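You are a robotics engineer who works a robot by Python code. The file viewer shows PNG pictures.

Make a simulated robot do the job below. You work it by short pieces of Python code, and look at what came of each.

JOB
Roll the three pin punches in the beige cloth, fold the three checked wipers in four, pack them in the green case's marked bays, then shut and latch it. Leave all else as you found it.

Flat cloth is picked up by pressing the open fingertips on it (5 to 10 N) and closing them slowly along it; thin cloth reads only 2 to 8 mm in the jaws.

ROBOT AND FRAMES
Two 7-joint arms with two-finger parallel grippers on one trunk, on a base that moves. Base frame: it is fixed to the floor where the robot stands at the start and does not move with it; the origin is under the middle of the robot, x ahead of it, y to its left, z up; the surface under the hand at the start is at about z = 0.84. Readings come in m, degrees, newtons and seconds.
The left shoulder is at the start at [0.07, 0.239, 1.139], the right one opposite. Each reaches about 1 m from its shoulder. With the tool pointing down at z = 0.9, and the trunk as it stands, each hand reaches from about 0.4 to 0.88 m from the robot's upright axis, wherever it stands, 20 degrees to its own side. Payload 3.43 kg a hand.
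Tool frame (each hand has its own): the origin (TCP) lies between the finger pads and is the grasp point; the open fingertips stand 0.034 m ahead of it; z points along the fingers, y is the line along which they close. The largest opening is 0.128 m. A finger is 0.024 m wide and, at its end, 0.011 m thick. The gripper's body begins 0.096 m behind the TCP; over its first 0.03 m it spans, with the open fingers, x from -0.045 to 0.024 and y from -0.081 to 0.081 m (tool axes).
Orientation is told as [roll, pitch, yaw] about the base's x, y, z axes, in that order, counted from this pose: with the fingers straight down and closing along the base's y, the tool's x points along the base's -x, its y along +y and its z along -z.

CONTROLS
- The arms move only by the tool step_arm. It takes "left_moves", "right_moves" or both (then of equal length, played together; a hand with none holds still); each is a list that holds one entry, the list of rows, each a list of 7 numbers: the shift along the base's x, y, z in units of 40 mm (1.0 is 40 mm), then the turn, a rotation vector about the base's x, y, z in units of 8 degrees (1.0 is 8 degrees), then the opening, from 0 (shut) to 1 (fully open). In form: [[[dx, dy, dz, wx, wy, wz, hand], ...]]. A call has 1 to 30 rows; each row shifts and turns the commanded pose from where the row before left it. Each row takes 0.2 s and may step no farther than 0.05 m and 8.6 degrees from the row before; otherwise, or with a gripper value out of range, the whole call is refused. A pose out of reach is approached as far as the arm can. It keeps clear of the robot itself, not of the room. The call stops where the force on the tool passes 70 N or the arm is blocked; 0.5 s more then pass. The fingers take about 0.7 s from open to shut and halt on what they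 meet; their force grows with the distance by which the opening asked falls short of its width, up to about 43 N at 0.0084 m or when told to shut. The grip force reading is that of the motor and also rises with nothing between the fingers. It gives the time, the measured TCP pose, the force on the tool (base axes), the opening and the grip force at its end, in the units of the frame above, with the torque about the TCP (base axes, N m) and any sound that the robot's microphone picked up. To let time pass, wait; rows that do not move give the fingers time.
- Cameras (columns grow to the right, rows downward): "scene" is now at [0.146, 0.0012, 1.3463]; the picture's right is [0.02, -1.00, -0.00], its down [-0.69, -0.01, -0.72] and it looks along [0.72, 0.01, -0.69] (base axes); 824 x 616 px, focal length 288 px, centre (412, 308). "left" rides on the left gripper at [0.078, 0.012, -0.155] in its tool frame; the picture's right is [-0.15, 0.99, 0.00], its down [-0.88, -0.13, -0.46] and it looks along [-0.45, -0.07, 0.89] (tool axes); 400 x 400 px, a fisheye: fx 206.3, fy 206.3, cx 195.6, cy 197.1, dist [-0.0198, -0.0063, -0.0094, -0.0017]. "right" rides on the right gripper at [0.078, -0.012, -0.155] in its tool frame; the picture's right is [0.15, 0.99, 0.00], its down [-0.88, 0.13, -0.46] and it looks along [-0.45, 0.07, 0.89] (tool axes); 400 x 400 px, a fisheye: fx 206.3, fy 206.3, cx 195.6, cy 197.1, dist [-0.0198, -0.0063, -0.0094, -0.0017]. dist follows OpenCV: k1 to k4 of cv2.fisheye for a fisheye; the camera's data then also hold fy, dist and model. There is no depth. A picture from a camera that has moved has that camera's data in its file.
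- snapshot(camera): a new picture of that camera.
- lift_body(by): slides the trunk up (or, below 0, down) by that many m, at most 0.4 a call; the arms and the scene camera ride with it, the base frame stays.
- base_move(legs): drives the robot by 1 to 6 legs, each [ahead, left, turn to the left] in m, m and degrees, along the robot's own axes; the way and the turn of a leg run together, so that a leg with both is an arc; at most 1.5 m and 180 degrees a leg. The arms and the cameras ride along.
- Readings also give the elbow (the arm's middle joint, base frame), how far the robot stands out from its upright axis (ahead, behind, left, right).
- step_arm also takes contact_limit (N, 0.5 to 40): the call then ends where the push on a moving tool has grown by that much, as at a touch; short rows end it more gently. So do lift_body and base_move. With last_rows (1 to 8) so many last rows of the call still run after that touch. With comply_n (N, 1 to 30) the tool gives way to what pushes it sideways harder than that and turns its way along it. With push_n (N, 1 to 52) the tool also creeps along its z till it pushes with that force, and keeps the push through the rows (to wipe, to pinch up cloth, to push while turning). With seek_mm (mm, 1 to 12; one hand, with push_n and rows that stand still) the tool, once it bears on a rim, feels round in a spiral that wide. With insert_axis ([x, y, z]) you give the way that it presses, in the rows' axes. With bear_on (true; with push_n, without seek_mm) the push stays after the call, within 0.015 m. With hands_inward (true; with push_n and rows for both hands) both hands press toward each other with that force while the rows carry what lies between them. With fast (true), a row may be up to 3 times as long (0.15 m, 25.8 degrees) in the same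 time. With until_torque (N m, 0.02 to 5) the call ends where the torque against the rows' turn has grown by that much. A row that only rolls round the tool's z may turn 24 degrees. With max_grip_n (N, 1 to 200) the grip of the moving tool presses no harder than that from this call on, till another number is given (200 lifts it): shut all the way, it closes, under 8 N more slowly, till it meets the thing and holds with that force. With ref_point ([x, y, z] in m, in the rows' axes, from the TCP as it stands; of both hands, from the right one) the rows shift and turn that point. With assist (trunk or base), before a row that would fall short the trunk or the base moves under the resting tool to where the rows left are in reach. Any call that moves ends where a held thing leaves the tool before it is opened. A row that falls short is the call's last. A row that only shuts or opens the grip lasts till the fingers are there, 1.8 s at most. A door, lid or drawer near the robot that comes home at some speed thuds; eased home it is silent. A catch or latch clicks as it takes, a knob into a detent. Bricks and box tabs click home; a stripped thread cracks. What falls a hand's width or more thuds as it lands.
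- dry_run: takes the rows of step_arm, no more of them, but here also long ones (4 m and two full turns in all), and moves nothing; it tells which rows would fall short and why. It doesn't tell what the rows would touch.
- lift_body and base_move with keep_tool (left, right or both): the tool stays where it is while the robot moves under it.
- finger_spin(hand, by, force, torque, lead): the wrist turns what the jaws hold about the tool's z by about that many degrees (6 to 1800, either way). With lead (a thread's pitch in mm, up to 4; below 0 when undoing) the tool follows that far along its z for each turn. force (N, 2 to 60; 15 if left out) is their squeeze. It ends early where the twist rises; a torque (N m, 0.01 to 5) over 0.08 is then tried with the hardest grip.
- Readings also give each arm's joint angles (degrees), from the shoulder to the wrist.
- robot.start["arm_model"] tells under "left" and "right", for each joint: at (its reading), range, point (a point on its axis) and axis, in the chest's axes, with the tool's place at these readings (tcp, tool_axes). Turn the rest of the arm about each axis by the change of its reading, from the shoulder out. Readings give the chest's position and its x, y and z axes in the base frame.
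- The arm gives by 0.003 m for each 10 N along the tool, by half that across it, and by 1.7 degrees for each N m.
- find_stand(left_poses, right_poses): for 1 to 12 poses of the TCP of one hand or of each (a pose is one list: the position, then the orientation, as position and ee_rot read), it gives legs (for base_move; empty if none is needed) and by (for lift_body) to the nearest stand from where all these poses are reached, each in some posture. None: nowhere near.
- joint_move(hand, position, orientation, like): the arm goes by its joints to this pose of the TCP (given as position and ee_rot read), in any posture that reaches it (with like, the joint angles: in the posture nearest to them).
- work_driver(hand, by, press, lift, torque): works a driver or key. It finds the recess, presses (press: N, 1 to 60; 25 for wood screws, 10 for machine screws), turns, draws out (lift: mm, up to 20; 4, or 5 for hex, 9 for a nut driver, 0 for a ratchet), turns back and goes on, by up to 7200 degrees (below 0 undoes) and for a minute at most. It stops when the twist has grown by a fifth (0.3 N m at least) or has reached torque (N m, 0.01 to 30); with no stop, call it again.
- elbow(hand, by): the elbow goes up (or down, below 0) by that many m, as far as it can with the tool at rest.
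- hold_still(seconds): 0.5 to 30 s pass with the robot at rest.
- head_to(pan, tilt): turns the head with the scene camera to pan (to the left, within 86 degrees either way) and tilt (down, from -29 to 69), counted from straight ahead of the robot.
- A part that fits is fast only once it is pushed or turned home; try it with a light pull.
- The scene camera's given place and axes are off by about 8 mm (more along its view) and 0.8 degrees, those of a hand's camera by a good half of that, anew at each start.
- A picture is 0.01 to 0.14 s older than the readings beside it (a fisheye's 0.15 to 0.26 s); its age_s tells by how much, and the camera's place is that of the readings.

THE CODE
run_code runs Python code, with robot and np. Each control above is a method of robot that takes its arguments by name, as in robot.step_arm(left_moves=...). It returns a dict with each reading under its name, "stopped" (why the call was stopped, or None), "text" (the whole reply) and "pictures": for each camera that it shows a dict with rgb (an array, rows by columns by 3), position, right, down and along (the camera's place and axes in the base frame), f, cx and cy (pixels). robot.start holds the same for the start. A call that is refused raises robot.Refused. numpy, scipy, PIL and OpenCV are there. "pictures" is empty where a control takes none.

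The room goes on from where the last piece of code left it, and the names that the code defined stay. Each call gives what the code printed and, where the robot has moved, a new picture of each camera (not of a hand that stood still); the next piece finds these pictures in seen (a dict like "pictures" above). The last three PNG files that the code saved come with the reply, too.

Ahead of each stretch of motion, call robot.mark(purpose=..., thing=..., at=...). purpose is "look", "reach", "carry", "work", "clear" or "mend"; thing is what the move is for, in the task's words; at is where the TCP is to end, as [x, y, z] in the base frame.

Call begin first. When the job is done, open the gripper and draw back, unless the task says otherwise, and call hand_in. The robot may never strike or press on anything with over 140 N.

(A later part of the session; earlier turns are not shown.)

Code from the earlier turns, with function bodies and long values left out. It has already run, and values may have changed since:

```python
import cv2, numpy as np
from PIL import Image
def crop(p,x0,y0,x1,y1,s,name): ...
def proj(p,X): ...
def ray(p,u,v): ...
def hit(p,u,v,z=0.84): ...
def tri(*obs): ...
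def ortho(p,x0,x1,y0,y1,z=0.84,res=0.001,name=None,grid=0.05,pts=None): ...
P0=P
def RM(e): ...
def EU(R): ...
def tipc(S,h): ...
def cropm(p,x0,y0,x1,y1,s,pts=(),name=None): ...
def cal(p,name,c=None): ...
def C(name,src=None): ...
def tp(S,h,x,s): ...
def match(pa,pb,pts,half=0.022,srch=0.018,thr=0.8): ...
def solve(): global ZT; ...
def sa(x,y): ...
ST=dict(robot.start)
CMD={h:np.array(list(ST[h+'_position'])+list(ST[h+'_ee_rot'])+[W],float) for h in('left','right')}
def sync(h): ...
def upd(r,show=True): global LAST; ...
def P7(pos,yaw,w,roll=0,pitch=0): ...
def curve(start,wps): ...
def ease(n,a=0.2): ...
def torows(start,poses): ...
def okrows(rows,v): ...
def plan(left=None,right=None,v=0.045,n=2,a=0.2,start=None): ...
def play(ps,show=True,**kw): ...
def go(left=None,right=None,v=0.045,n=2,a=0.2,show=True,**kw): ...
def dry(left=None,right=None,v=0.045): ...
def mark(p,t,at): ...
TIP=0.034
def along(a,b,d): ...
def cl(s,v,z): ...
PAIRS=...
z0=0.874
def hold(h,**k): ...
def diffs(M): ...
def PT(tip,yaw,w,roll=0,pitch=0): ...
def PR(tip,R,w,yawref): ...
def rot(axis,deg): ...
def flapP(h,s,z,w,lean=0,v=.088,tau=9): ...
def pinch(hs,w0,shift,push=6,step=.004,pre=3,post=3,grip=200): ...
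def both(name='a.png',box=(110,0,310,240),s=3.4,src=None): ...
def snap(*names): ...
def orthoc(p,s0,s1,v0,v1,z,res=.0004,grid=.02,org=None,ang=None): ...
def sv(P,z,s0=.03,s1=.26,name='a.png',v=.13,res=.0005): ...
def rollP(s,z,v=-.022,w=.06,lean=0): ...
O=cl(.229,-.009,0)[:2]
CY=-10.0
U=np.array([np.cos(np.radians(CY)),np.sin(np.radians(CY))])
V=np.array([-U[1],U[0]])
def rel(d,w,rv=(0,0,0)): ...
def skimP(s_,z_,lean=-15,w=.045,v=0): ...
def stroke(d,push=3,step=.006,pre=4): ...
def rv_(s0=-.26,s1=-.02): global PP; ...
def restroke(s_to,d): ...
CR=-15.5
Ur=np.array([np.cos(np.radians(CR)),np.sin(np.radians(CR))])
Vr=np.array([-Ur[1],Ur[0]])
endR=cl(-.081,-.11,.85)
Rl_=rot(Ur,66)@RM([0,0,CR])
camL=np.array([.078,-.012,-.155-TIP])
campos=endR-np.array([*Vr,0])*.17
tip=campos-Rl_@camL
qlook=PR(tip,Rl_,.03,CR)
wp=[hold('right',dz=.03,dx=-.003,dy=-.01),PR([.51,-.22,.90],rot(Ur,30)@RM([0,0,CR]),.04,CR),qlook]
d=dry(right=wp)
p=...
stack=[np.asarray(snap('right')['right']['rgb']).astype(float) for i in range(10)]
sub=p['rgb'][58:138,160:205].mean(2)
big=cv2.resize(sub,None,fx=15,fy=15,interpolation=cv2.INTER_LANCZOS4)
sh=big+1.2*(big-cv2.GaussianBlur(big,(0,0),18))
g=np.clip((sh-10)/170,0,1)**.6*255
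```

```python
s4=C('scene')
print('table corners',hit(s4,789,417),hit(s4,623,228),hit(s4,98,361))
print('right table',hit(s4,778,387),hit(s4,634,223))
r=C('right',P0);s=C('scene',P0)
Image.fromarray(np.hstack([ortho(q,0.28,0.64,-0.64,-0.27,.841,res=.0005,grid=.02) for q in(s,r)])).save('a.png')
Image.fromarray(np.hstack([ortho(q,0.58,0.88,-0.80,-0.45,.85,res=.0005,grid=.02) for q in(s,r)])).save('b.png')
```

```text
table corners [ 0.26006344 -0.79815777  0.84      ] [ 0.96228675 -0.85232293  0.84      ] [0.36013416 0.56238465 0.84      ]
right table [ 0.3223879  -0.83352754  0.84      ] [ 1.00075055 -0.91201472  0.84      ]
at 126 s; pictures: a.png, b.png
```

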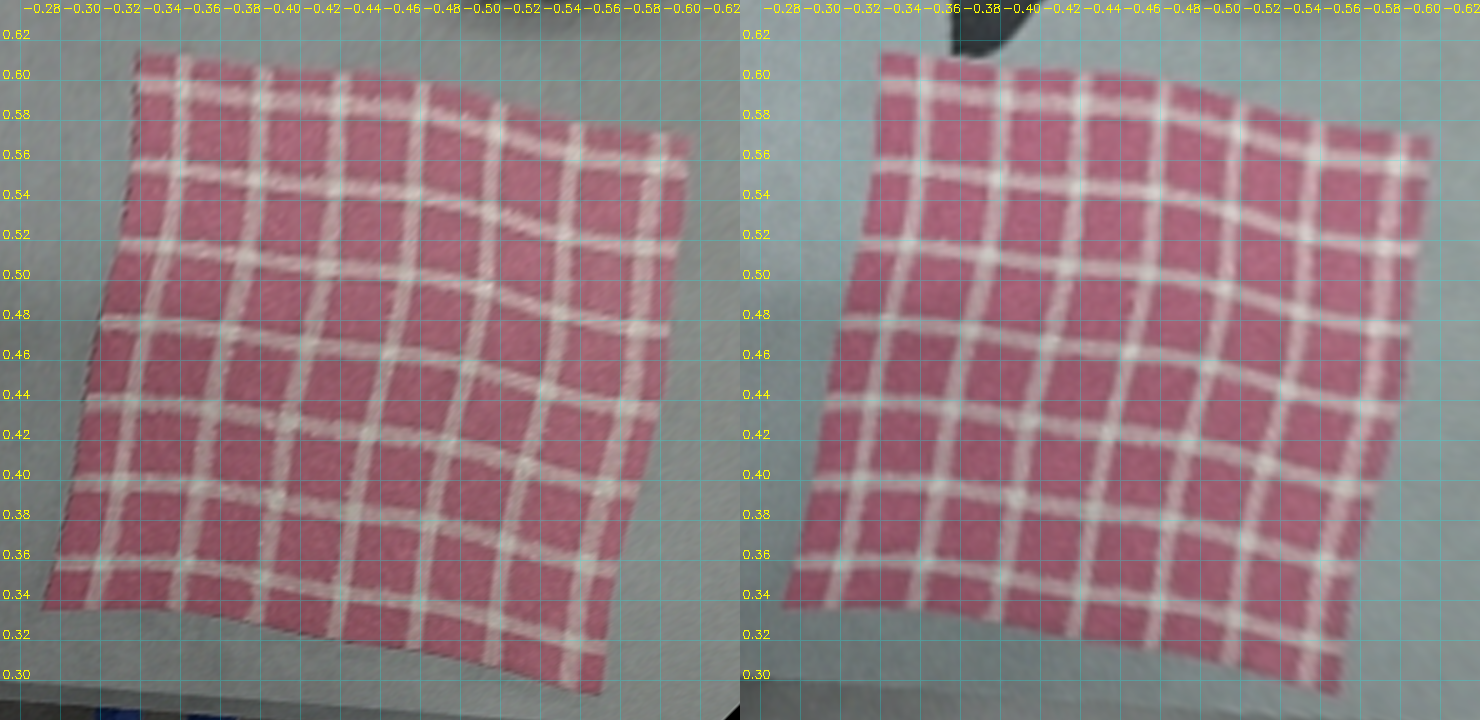

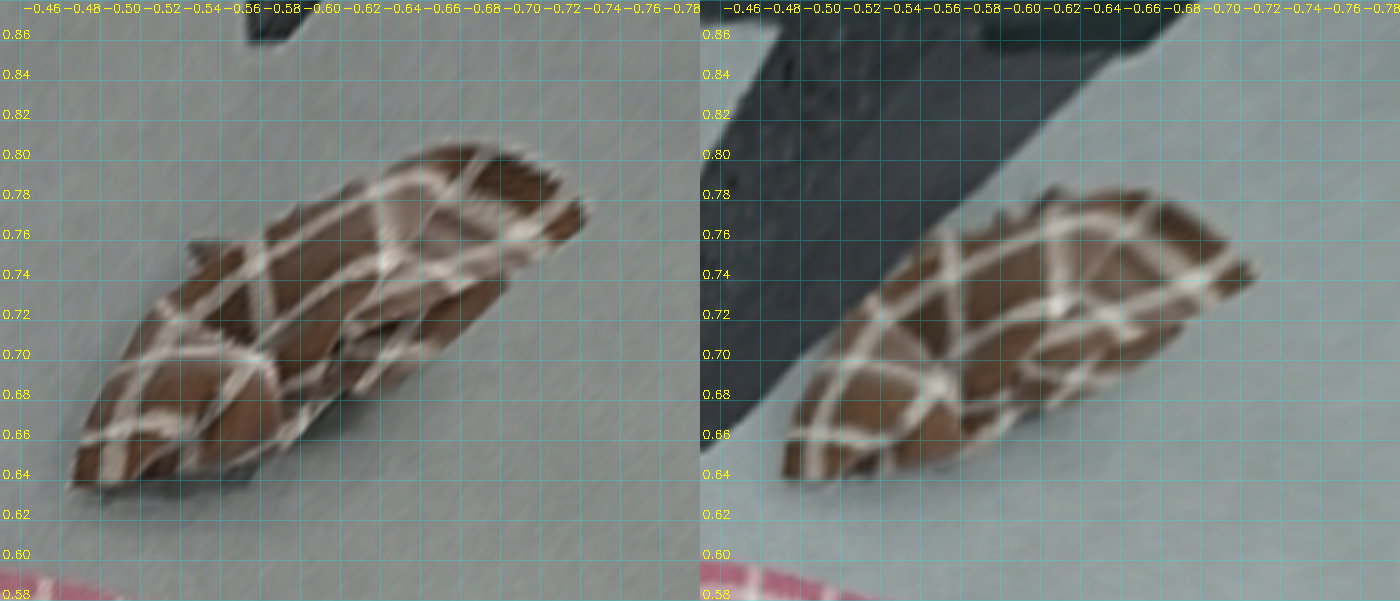

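```python
def frame(o,ang):
    global O,CY,U,V
    O=np.array(o[:2],float);CY=float(ang);U=np.array([np.cos(np.radians(CY)),np.sin(np.radians(CY))]);V=np.array([-U[1],U[0]])
frame((.4535,-.4595),-8.5)
db=np.array([-.011,-.313,0])
mark('reach','pink wiper',cl(0,-.115,z0))
tg={h:flapP(h,0,.915,.024,v=.118,tau=2) for h in CMD}
for h in tg: tg[h][:3]-=db
go(left=[tg['left']],right=[PR([.52,-.26,.905],rot(Ur,32)@RM([0,0,-45]),.026,-45),tg['right']],v=.035,show=False)
def drive(d,turn=0):
    th=np.radians(ST['robot x, y, heading'][2]);c,s_=np.cos(th),np.sin(th)
    r=upd(robot.base_move(legs=[[float(c*d[0]+s_*d[1]),float(-s_*d[0]+c*d[1]),turn]]))
    for h in CMD: sync(h)
    return r
drive(db)
```

```text
t 132.5 stopped: None | base [-0.1406, -0.4316, -0.1] chest z 1.1419
  l [0.472, -0.3455, 0.9489] [0.2, 1.9, 81.3] w 0.0227 gf 0.1 F [0.7, 0.3, -0.8] j [93, 26, -87, 97, -86, 92, -28]
  r [0.4372, -0.5802, 0.9492] [-0.1, 1.8, -98.4] w 0.0241 gf 0.1 F [-0.4, -0.4, -0.3] j [104, 35, -102, 108, -80, 81, -11]
  > stops so far: 1, the hardest at 84 N
at 133 s; pictures: scene, right, left
```

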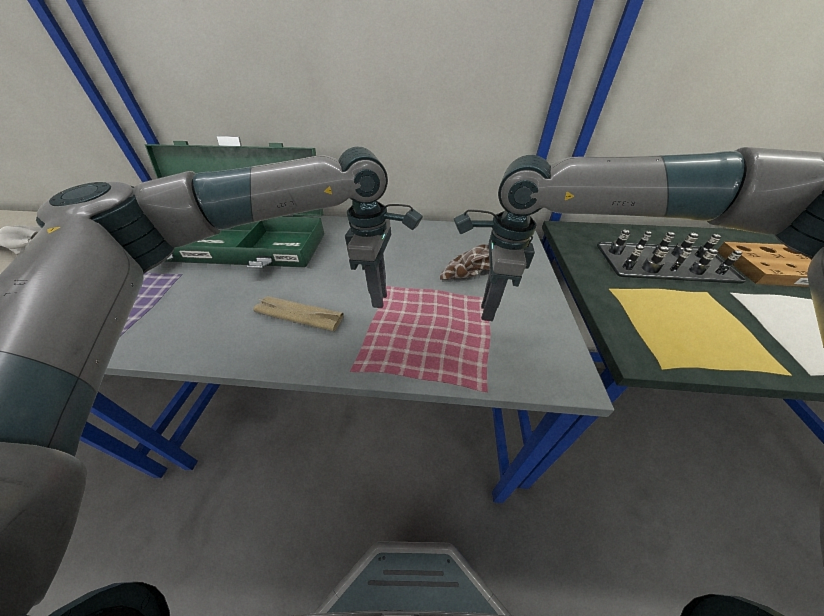

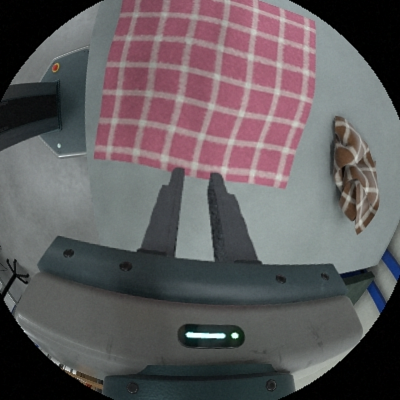

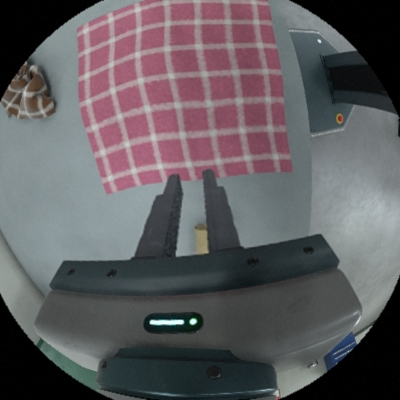

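```python
P5=dict(seen);s5,l5,r5=[C(n) for n in('scene','left','right')]
g=[tuple(cl(a,b,0)[:2]) for a in(-.12,-.06,0,.06,.12) for b in(-.12,-.06,0,.06,.12)]
PAIRS+=match(l5,r5,g)+match(l5,C('right',P0),g)+match(r5,s5,g[::2])
solve()
sv(P5,.841,-.16,.16,v=.16,res=.0006,name='a.png')
def layP(h,s_end,v,tau,lean=45,H=.128,sg=-1):
    pts=[(.175,H+.012,0),(.15,H-.008,3),(.115,H-.035,12),(.06,.055,28),(.02,.022,40),(0,.010,45)]
    return [flapP(h,s_end-sg*a,.841+z_,0,sg*l_*lean/45,v=v,tau=tau) for a,z_,l_ in pts]
dry(**{h:[flapP(h,0,.842,.024,v=.118,tau=2),flapP(h,.05,1.0,0,v=.118,tau=2)]+layP(h,-.06,.118,2) for h in CMD});
```

```text
scene [-3.1  5.7 -6.5] [-0.26  0.15 -0.14]
left [ 3.5 -0.1 -3.3] [ 0.15 -0.21  0.18]
right [-0.2 -1.4  1. ] [-0.34  0.02  0.09]
ZT 0.8392040769696582 rms 0.5019065741769027 146
right hand would fall short: row 18 (row 18: joint 4 at its end (1 is at the shoulder); short by 0.013 m and 3.0 degrees; the last pose is in reach with the trunk moved by 0.05 m; with assist the robot looks for a place from which the rows are in reach)
at 133 s; pictures: scene, a.png
```

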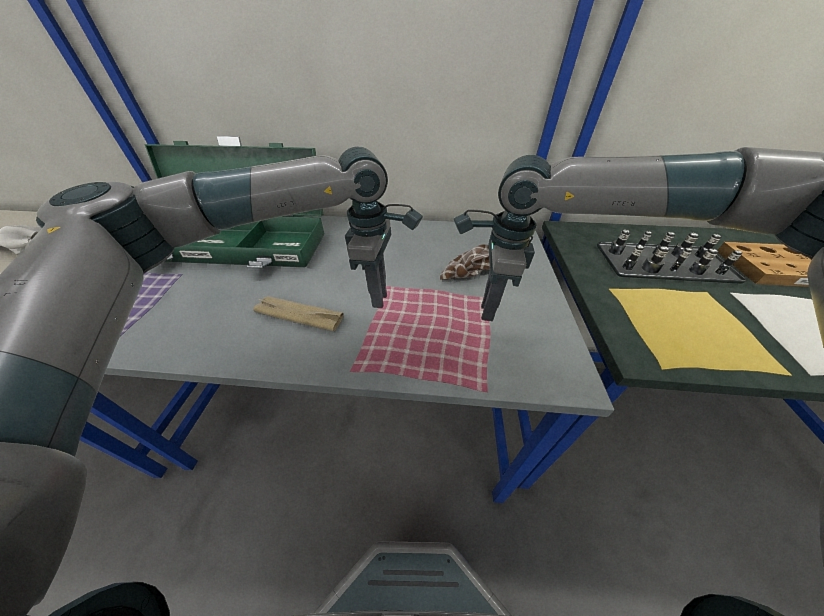

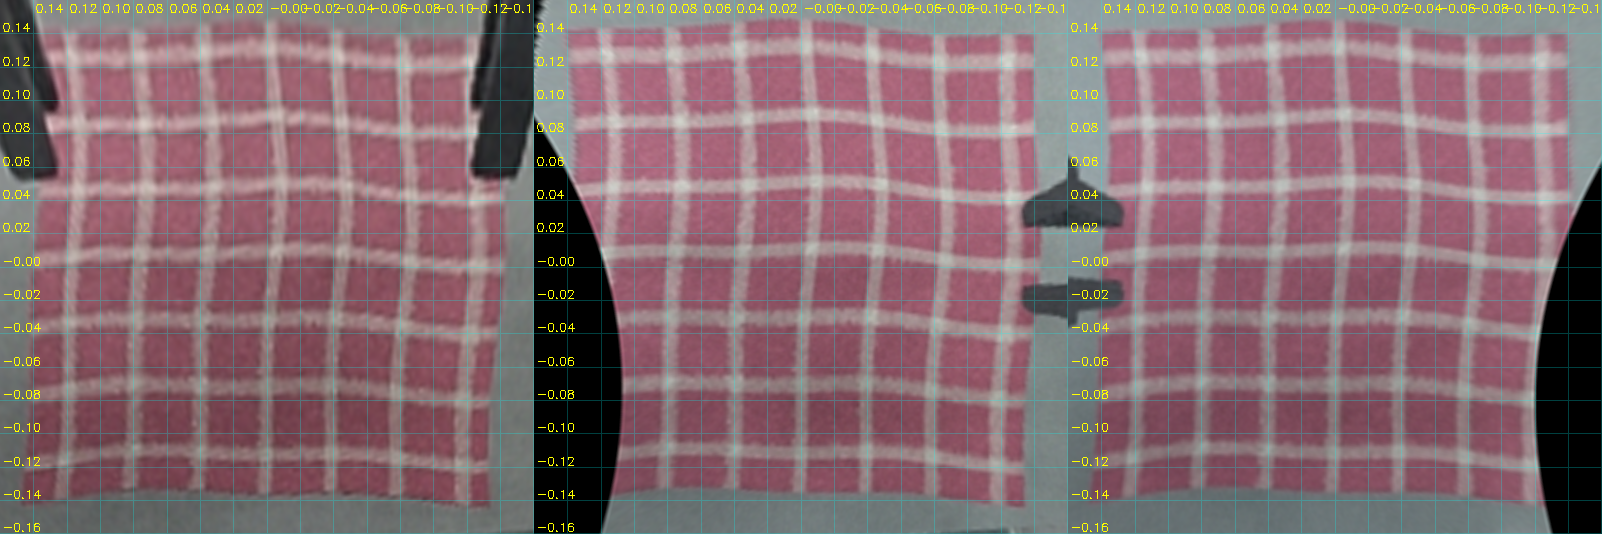

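```python
E=dict(left=.002,right=-.002);VV=.118;TA=2
dry(**{h:[flapP(h,0,.842,.024,v=VV,tau=TA),flapP(h,.05,1.0,0,v=VV,tau=TA)]+layP(h,-.03,VV,TA) for h in CMD})
go(**{h:[flapP(h,E[h],.855,.024,v=VV,tau=TA),flapP(h,E[h],.843,.024,v=VV,tau=TA)] for h in CMD},v=.02,show=False)
mark('work','pink wiper',cl(0,-VV,z0))
r_=pinch(['left','right'],.024,[0,0,0])
if min(ST['left_grip_width'],ST['right_grip_width'])>.001:
    mark('work','pink wiper',cl(.14,-VV,1.02))
    go(**{h:[flapP(h,E[h]+.002,.90,0,v=VV,tau=TA),flapP(h,E[h]+.03,.985,0,v=VV,tau=TA),flapP(h,E[h]+.10,1.0,0,v=VV,tau=TA),flapP(h,E[h]+.15,.99,0,v=VV,tau=TA)] for h in CMD},v=.025)
```

```text
every row is in reach
t 138.0 stopped: None | base [-0.1406, -0.4315, -0.1] chest z 1.142
  l [0.473, -0.3411, 0.8762] [-0.2, 2.1, 81.4] w 0.0 gf 33.5 F [0.5, -1.0, 6.1] j [87, 27, -90, 97, -92, 87, -28]
  r [0.434, -0.5763, 0.876] [0.1, 2.0, -98.3] w 0.0 gf 33.7 F [-0.4, 0.3, 6.1] j [97, 35, -105, 108, -88, 76, -9]
  > left joints allow a turn about the tool's z of: [140.0, -200.0]
  > right joints allow a turn about the tool's z of: [180.0, -160.0]
  > stops so far: 1, the hardest at 84 N
at 138 s; pictures: scene, right, left
```

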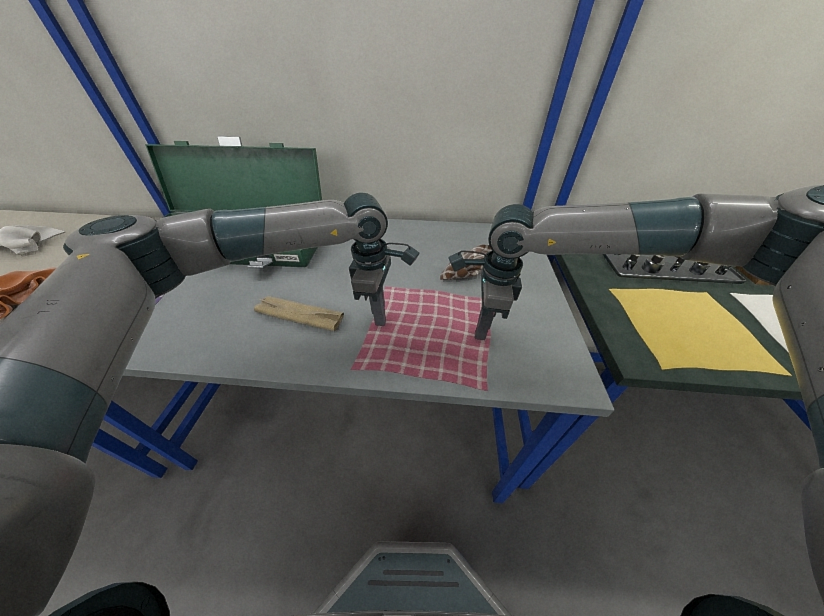

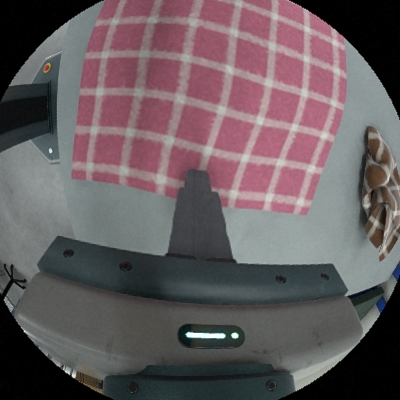

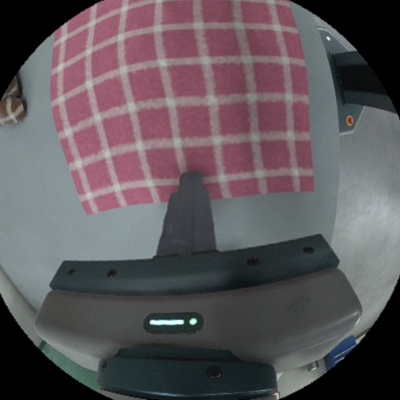

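```python
PP=snap('left','right');both(src=PP,box=(110,60,290,240),s=4)
sv(PP,.841,-.16,.16,v=.16,res=.0005,name='b.png')
```

```text
at 138 s; pictures: a.png, b.png
```

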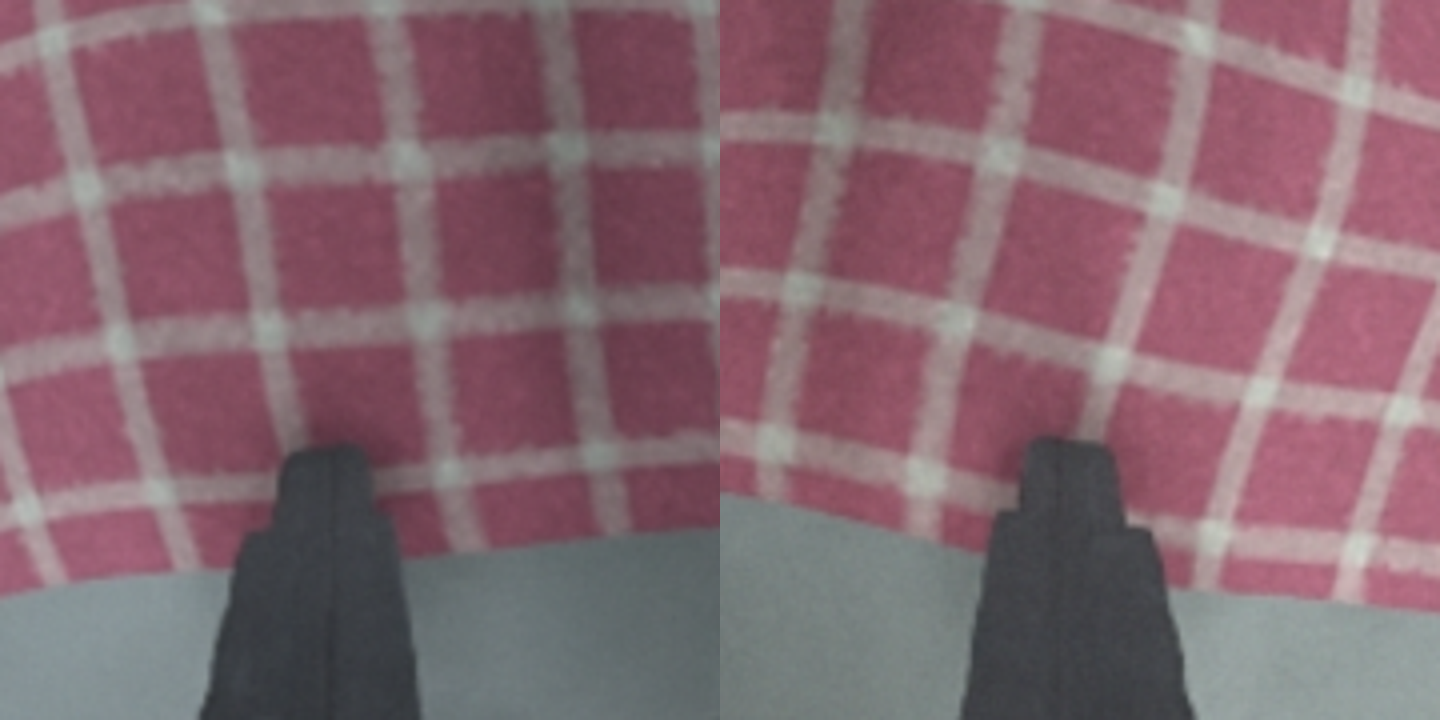

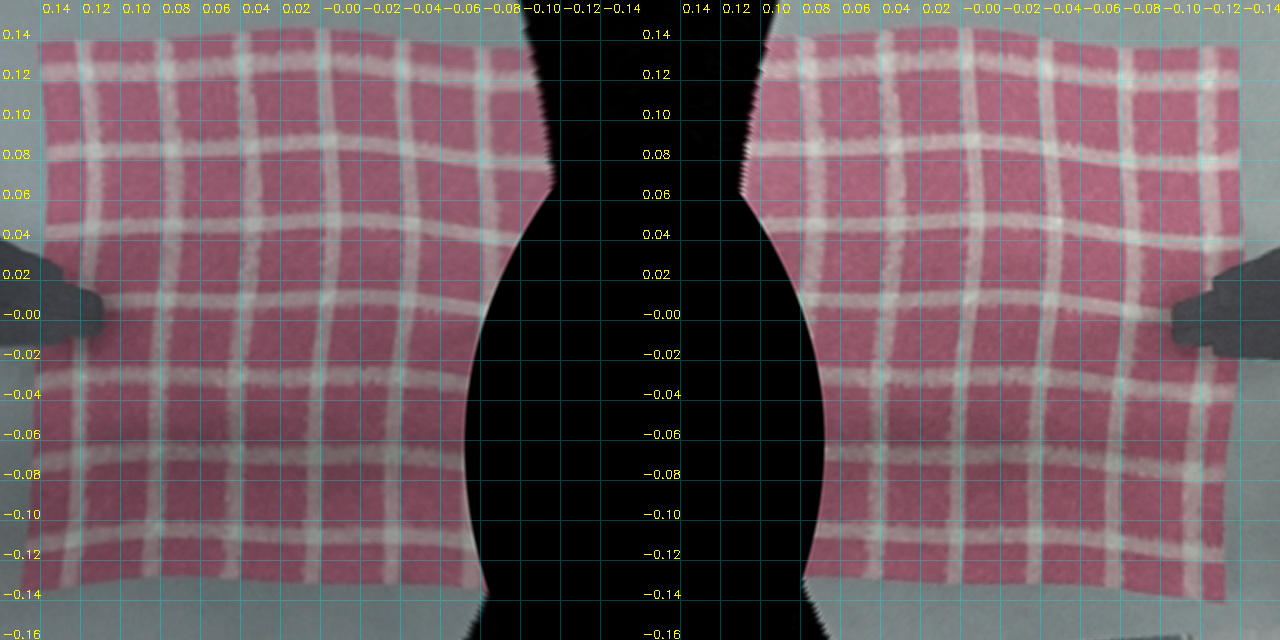

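```python
E=dict(left=.004,right=-.002)
mark('mend','pink wiper',cl(0,-VV,z0))
go(**{h:[flapP(h,E[h],.847,0,v=VV,tau=TA),flapP(h,E[h],.848,.03,v=VV,tau=TA),flapP(h,E[h],.846,.05,v=VV,tau=TA),flapP(h,E[h],.8432,.05,v=VV,tau=TA)] for h in CMD},n=7,a=0,show=False)
r_=pinch(['left','right'],.05,[0,0,0],push=8,step=.004)
PP=snap('left','right');both(src=PP,box=(110,60,290,240),s=4)
sv(PP,.841,-.16,.16,v=.16,res=.0005,name='b.png')
```

```text
t 146.1 stopped: stopped in row 15 (right hand): the held thing left the tool; the commanded pose is now the measured one | base [-0.1406, -0.4315, -0.1] chest z 1.1417
  l [0.4766, -0.343, 0.8764] [0.2, 1.7, 81.5] w 0.0032 gf 0.4 F [0.4, 0.2, 0.4] j [87, 26, -90, 96, -92, 88, -28]
  r [0.4345, -0.5765, 0.8763] [0.0, 1.8, -98.4] w 0.0032 gf 1.0 F [-0.4, -0.2, 0.4] j [97, 35, -104, 108, -87, 77, -9]
  > left joints allow a turn about the tool's z of: [140.0, -200.0]
  > right joints allow a turn about the tool's z of: [180.0, -160.0]
  > stops so far: 1, the hardest at 84 N
  > stopped in row 15 (right hand): the held thing left the tool; the commanded pose is now the measured one
at 146 s; pictures: scene, right, left, a.png, b.png
```

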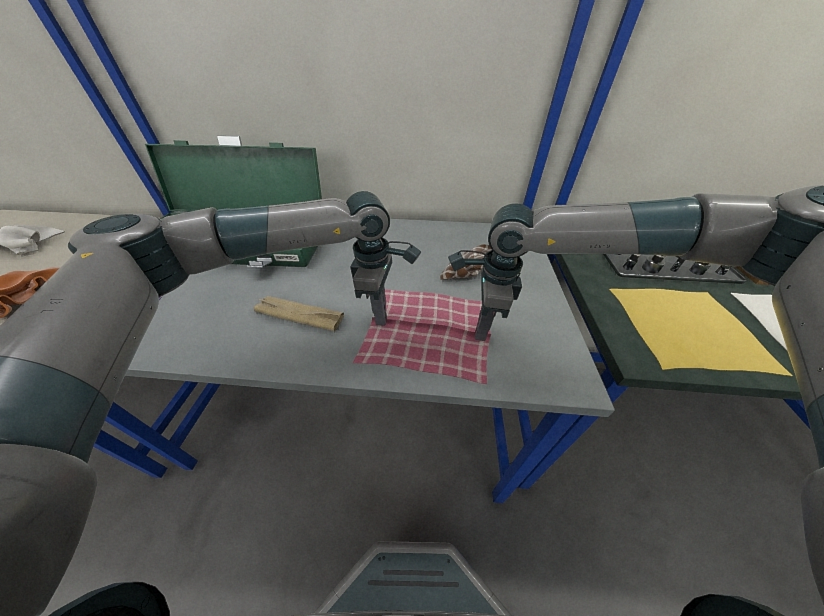

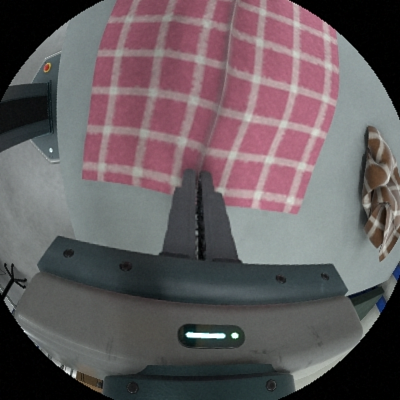

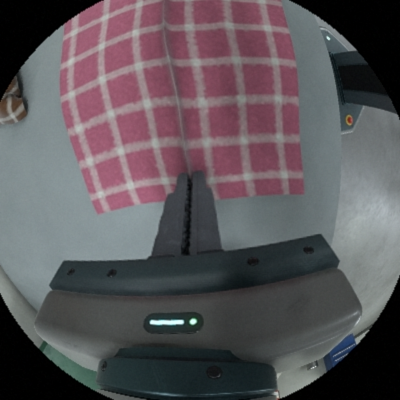

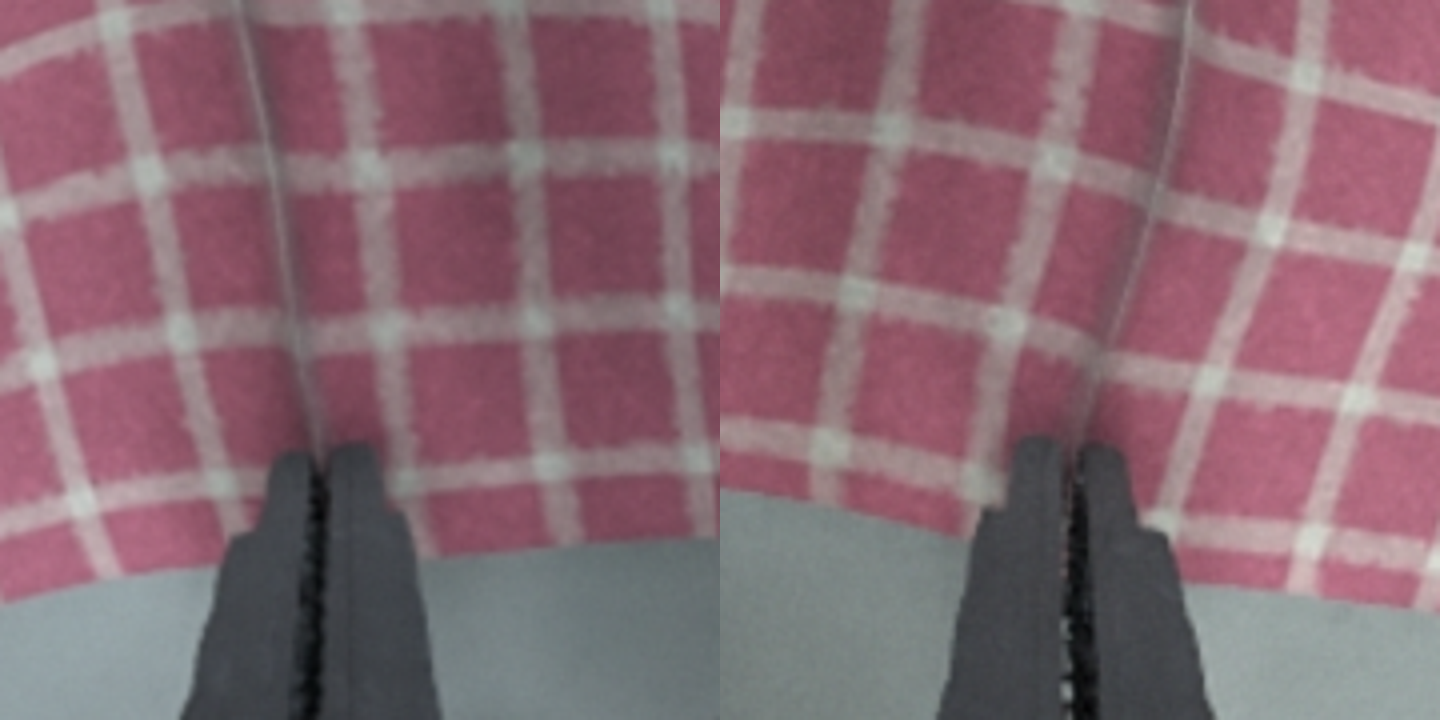

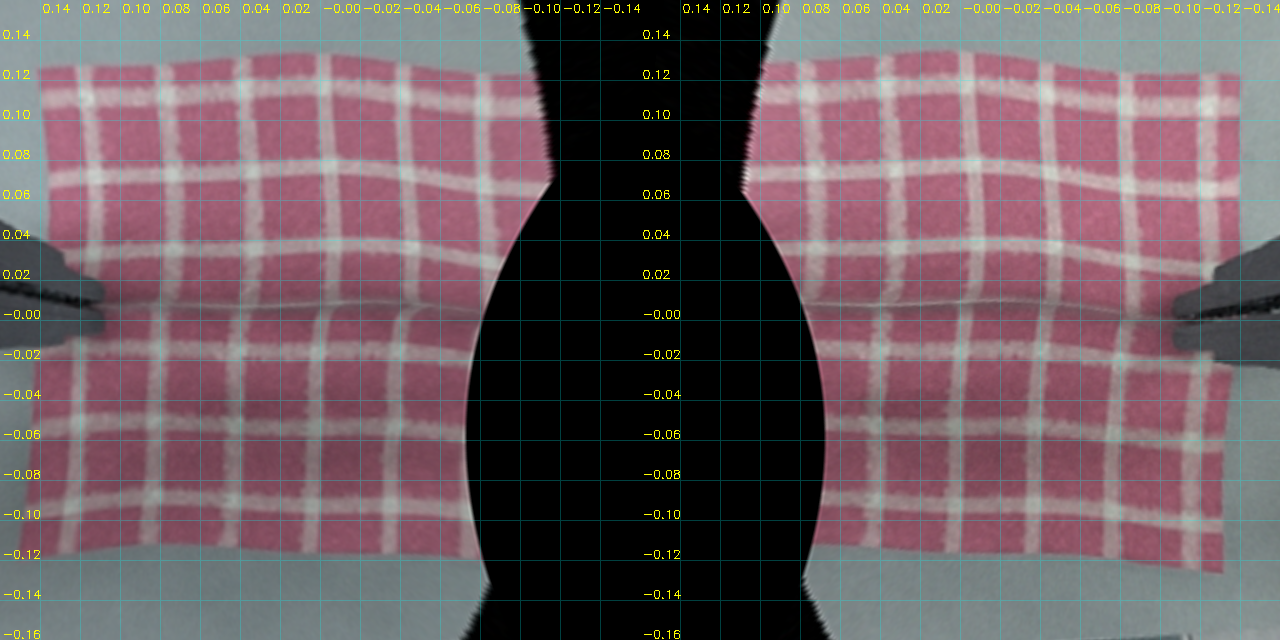

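```python
go(left=[hold('left',w=0)],right=[hold('right',w=0)],n=3,a=0)
E={h:(CMD[h][:2]-O)@U for h in CMD};print(E)
if min(ST['left_grip_width'],ST['right_grip_width'])>.001:
    mark('work','pink wiper',cl(.14,-VV,1.02))
    go(**{h:[flapP(h,E[h]+.002,.90,0,v=VV,tau=TA),flapP(h,E[h]+.03,.98,0,v=VV,tau=TA),flapP(h,E[h]+.09,1.0,0,v=VV,tau=TA),flapP(h,E[h]+.145,.985,0,v=VV,tau=TA)] for h in CMD},v=.025)
```

```text
t 147.3 stopped: None | base [-0.1406, -0.4315, -0.1] chest z 1.142
  l [0.476, -0.3426, 0.8762] [0.2, 1.7, 81.5] w 0.0022 gf 43.3 F [1.0, -0.9, 2.1] j [87, 26, -90, 96, -92, 88, -28]
  r [0.4341, -0.5767, 0.8762] [0.0, 1.8, -98.4] w 0.0022 gf 42.6 F [-0.7, 0.4, 1.9] j [97, 35, -104, 108, -88, 77, -9]
  > left joints allow a turn about the tool's z of: [140.0, -200.0]
  > right joints allow a turn about the tool's z of: [180.0, -160.0]
  > stops so far: 1, the hardest at 84 N
{'left': np.float64(0.005626470047060652), 'right': np.float64(-0.001497600301711993)}
t 150.6 stopped: None | base [-0.1406, -0.4315, -0.1] chest z 1.1413
  l [0.6205, -0.3644, 1.0178] [0.3, 1.7, 81.5] w 0.0022 gf 42.5 F [-0.6, -1.1, -0.2] j [98, 10, -86, 53, -86, 98, -55]
  r [0.5779, -0.599, 1.018] [0.0, 1.9, -98.4] w 0.0022 gf 43.1 F [-0.5, 0.8, -0.2] j [105, 26, -99, 74, -76, 90, -35]
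  > left joints allow a turn about the tool's z of: [110.0, -230.0]
  > right joints allow a turn about the tool's z of: [220.0, -130.0]
  > stops so far: 1, the hardest at 84 N
at 151 s; pictures: scene, right, left
```

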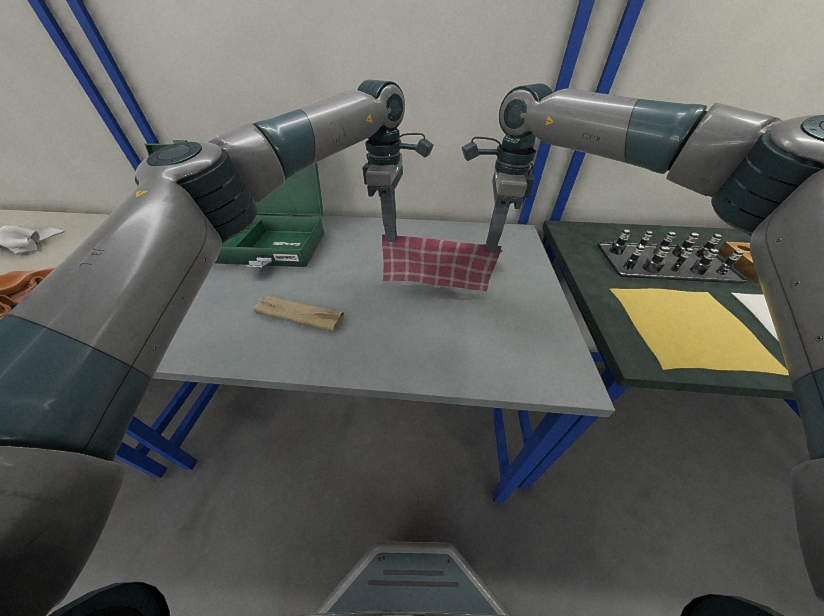

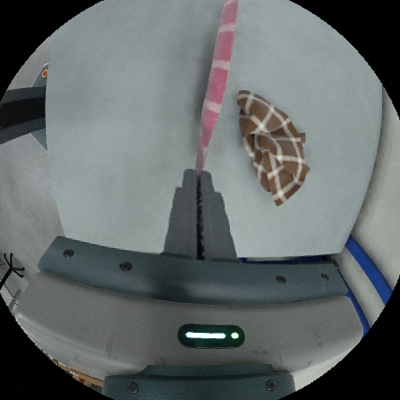

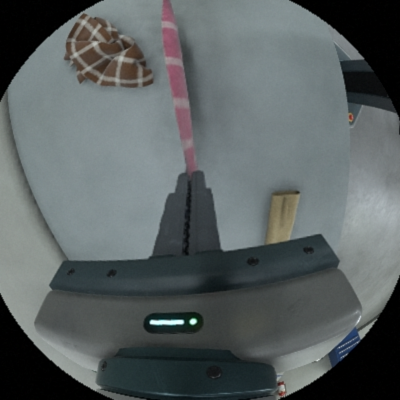

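```python
P6=dict(seen)
mark('work','pink wiper',flapP('right',-.03,.851,0,-45,v=VV,tau=TA))
r_=go(**{h:layP(h,-.03+E[h],VV,TA,H=.123)[1:] for h in CMD},v=.018)
PP=snap('left','right');both(src=PP,box=(110,0,310,240))
```

```text
t 154.6 stopped: None | base [-0.1406, -0.4315, -0.1] chest z 1.1432
  l [0.423, -0.3341, 0.8739] [-44.8, 1.4, 80.0] w 0.0022 gf 43.1 F [-0.5, -2.8, 1.2] j [80, 36, -99, 136, -151, 87, 5]
  r [0.3799, -0.5688, 0.8744] [45.1, 1.5, -97.2] w 0.0022 gf 43.1 F [2.3, 0.3, 0.2] j [93, 29, -116, 142, -146, 98, 36]
  > left joints allow a turn about the tool's z of: [220.0, -210.0]
  > right joints allow a turn about the tool's z of: [170.0, -240.0]
  > stops so far: 1, the hardest at 84 N
at 155 s; pictures: scene, right, left, a.png
```

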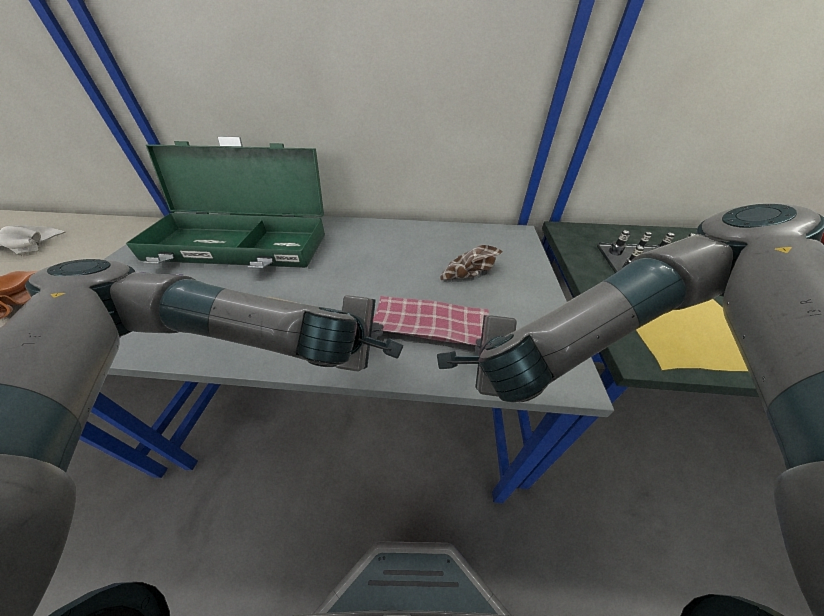

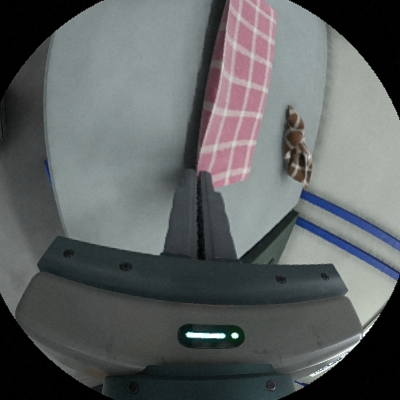

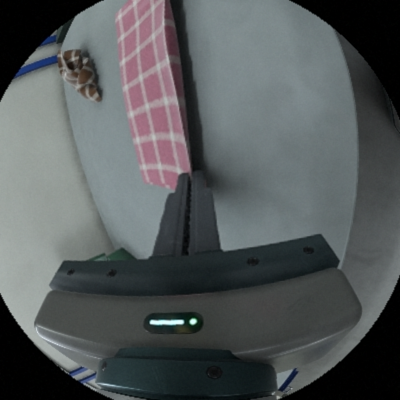

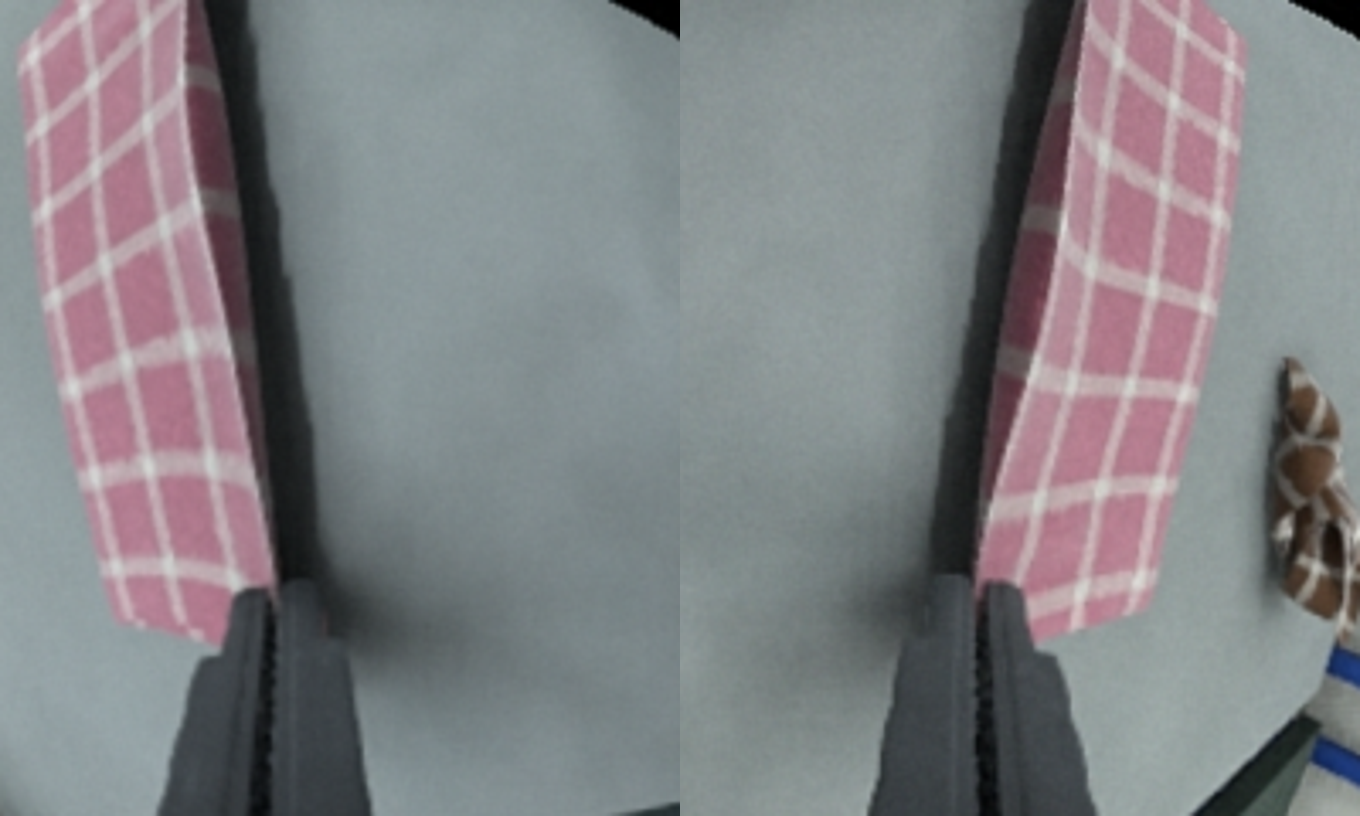

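```python
def release2(s_end,E,v,tau,lean=-45,w=.012):
    out={}
    for h in CMD:
        q=flapP(h,s_end+E[h],.851,0,lean,v=v,tau=tau);R=RM(q[3:6]);up=R[:,1]*np.sign(R[2,1])
        q1=CMD[h].copy();q1[:3]+=up*w/2;q1[6]=w
        out[h]=q1
    return out
mark('clear','pink wiper',cl(-.05,-VV,.93))
q1=release2(-.03,E,VV,TA)
go(**{h:[q1[h]] for h in CMD},n=3,a=0,show=False)
out={h:[flapP(h,-.03+E[h]-.012,.866,.014,-38,v=VV,tau=TA),flapP(h,-.03+E[h]-.022,.89,.02,-20,v=VV,tau=TA)] for h in CMD}
out['left']+=[PR(cl(-.03,.19,.93),RM([0,0,80]),.03,80)]
out['right']+=[PR(cl(-.0,-.07,.92),RM([0,0,-55]),.05,-55),PR(cl(.01,0,.90),RM([0,0,CY]),.07,CY)]
r_=go(**out,v=.03)
PP=snap('left','right','scene');sv(PP,.843,-.1,.14,v=.16,res=.0006,name='a.png');cropm(PP['scene'],350,260,520,380,6,name='b.png');
```

```text
t 161.2 stopped: None | base [-0.1406, -0.4315, -0.1] chest z 1.142
  l [0.4514, -0.2665, 0.9632] [0.1, 0.0, 80.1] w 0.0306 gf 0.0 F [-0.1, 0.0, 0.1] j [95, 36, -88, 104, -85, 94, -31]
  r [0.4629, -0.4606, 0.933] [0.0, 0.0, -8.6] w 0.0695 gf 0.2 F [-0.2, -0.6, -0.1] j [98, 19, -97, 95, -83, 85, -96]
  > left joints allow a turn about the tool's z of: [140.0, -200.0]
  > right joints allow a turn about the tool's z of: [290.0, -70.0]
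  > stops so far: 1, the hardest at 84 N
at 161 s; pictures: scene, right, left, a.png, b.png
```

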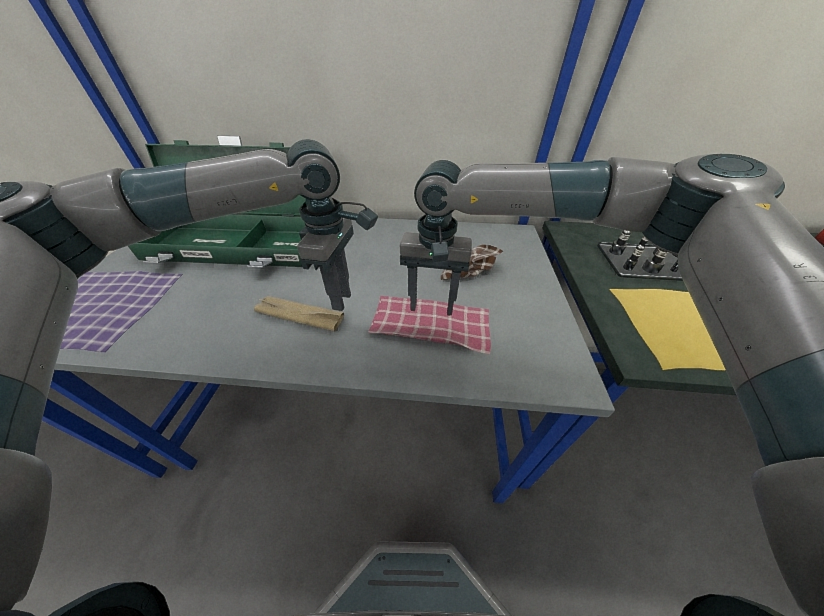

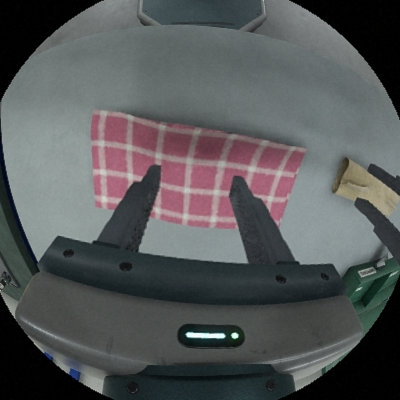

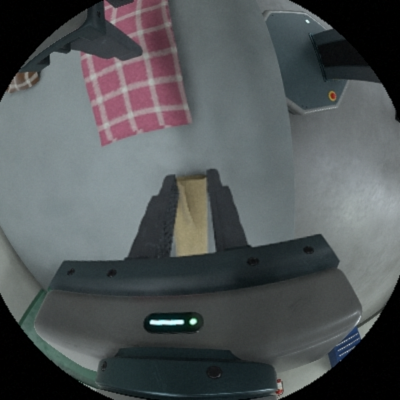

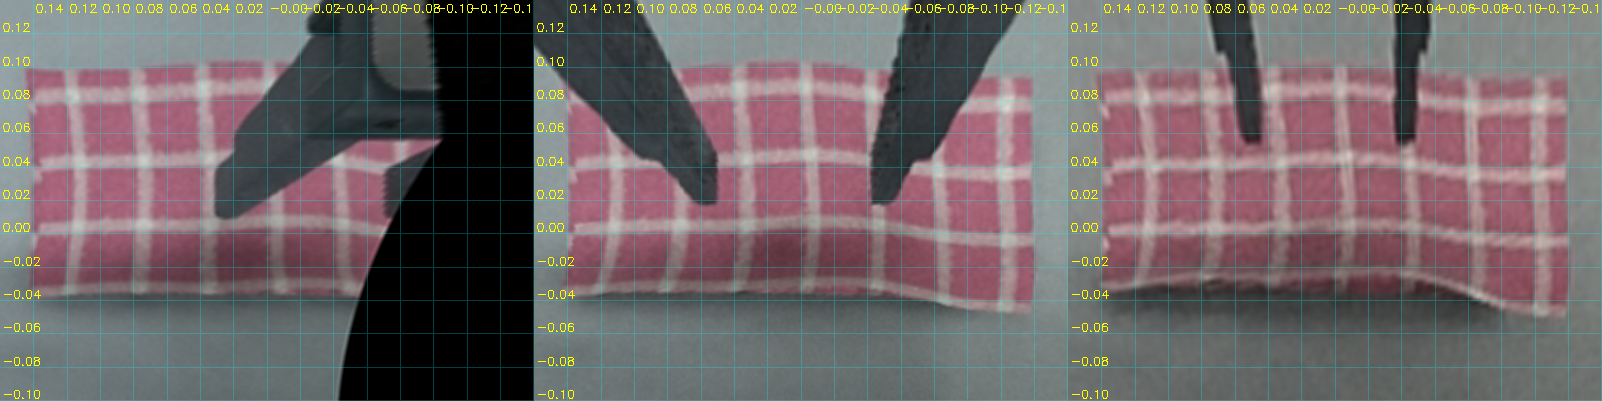

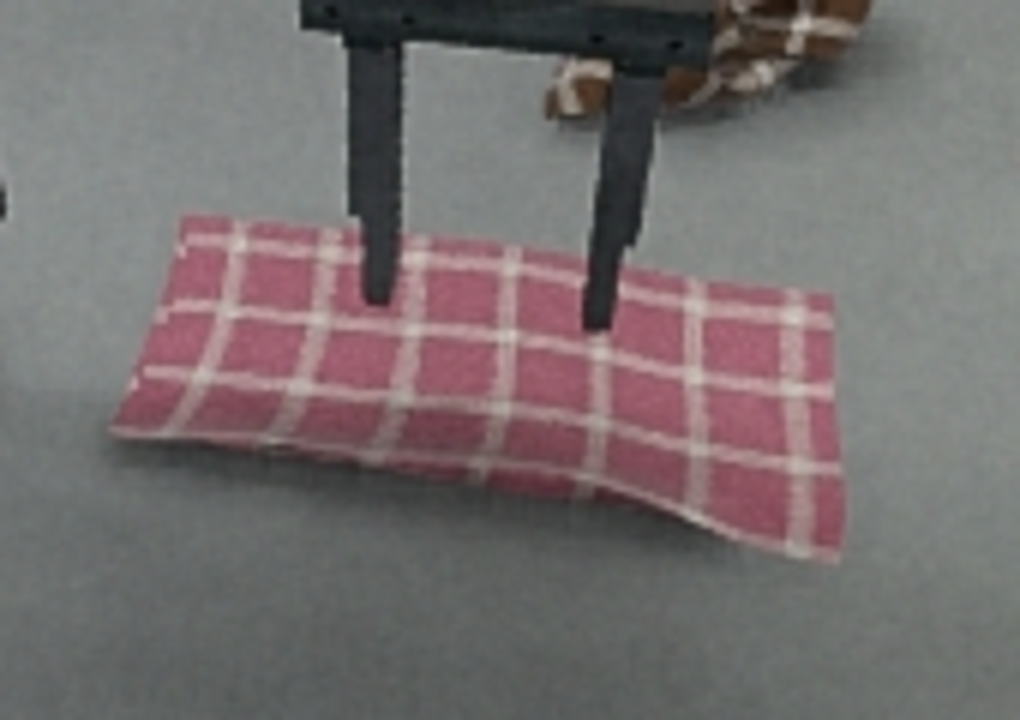

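```python
mark('reach','pink wiper',rollP(.018,.845,v=.001))
go(right=[rollP(.018,.858,v=.001,w=.07),rollP(.018,.8452,v=.001,w=.07)],v=.015,show=False)
mark('work','pink wiper',rollP(.018,.845,v=.001))
r_=pinch(['right'],.07,[0,0,0],push=8,step=.005)
if r_['stopped']: go(right=[hold('right',w=0)],n=4,a=0)
PP=snap('left','right','scene');sv(PP,.843,-.1,.14,v=.16,res=.0006,name='a.png');cropm(PP['left'],60,0,220,160,6,name='b.png');cropm(PP['right'],90,80,310,260,5,name='c.png');
```

```text
t 170.1 stopped: None | base [-0.1406, -0.4315, -0.1] chest z 1.142
  l [0.4513, -0.2672, 0.9635] [0.1, 0.0, 80.1] w 0.0306 gf 0.2 F [0.2, -0.8, -0.9] j [95, 36, -88, 104, -85, 94, -31]
  r [0.4715, -0.4616, 0.876] [0.2, -0.1, -8.5] w 0.0032 gf 43.0 F [-1.3, -1.4, 8.4] j [94, 19, -99, 94, -88, 81, -97]
  > right joints allow a turn about the tool's z of: [270.0, -70.0]
  > stops so far: 1, the hardest at 84 N
at 170 s; pictures: scene, right, a.png, b.png, c.png
```

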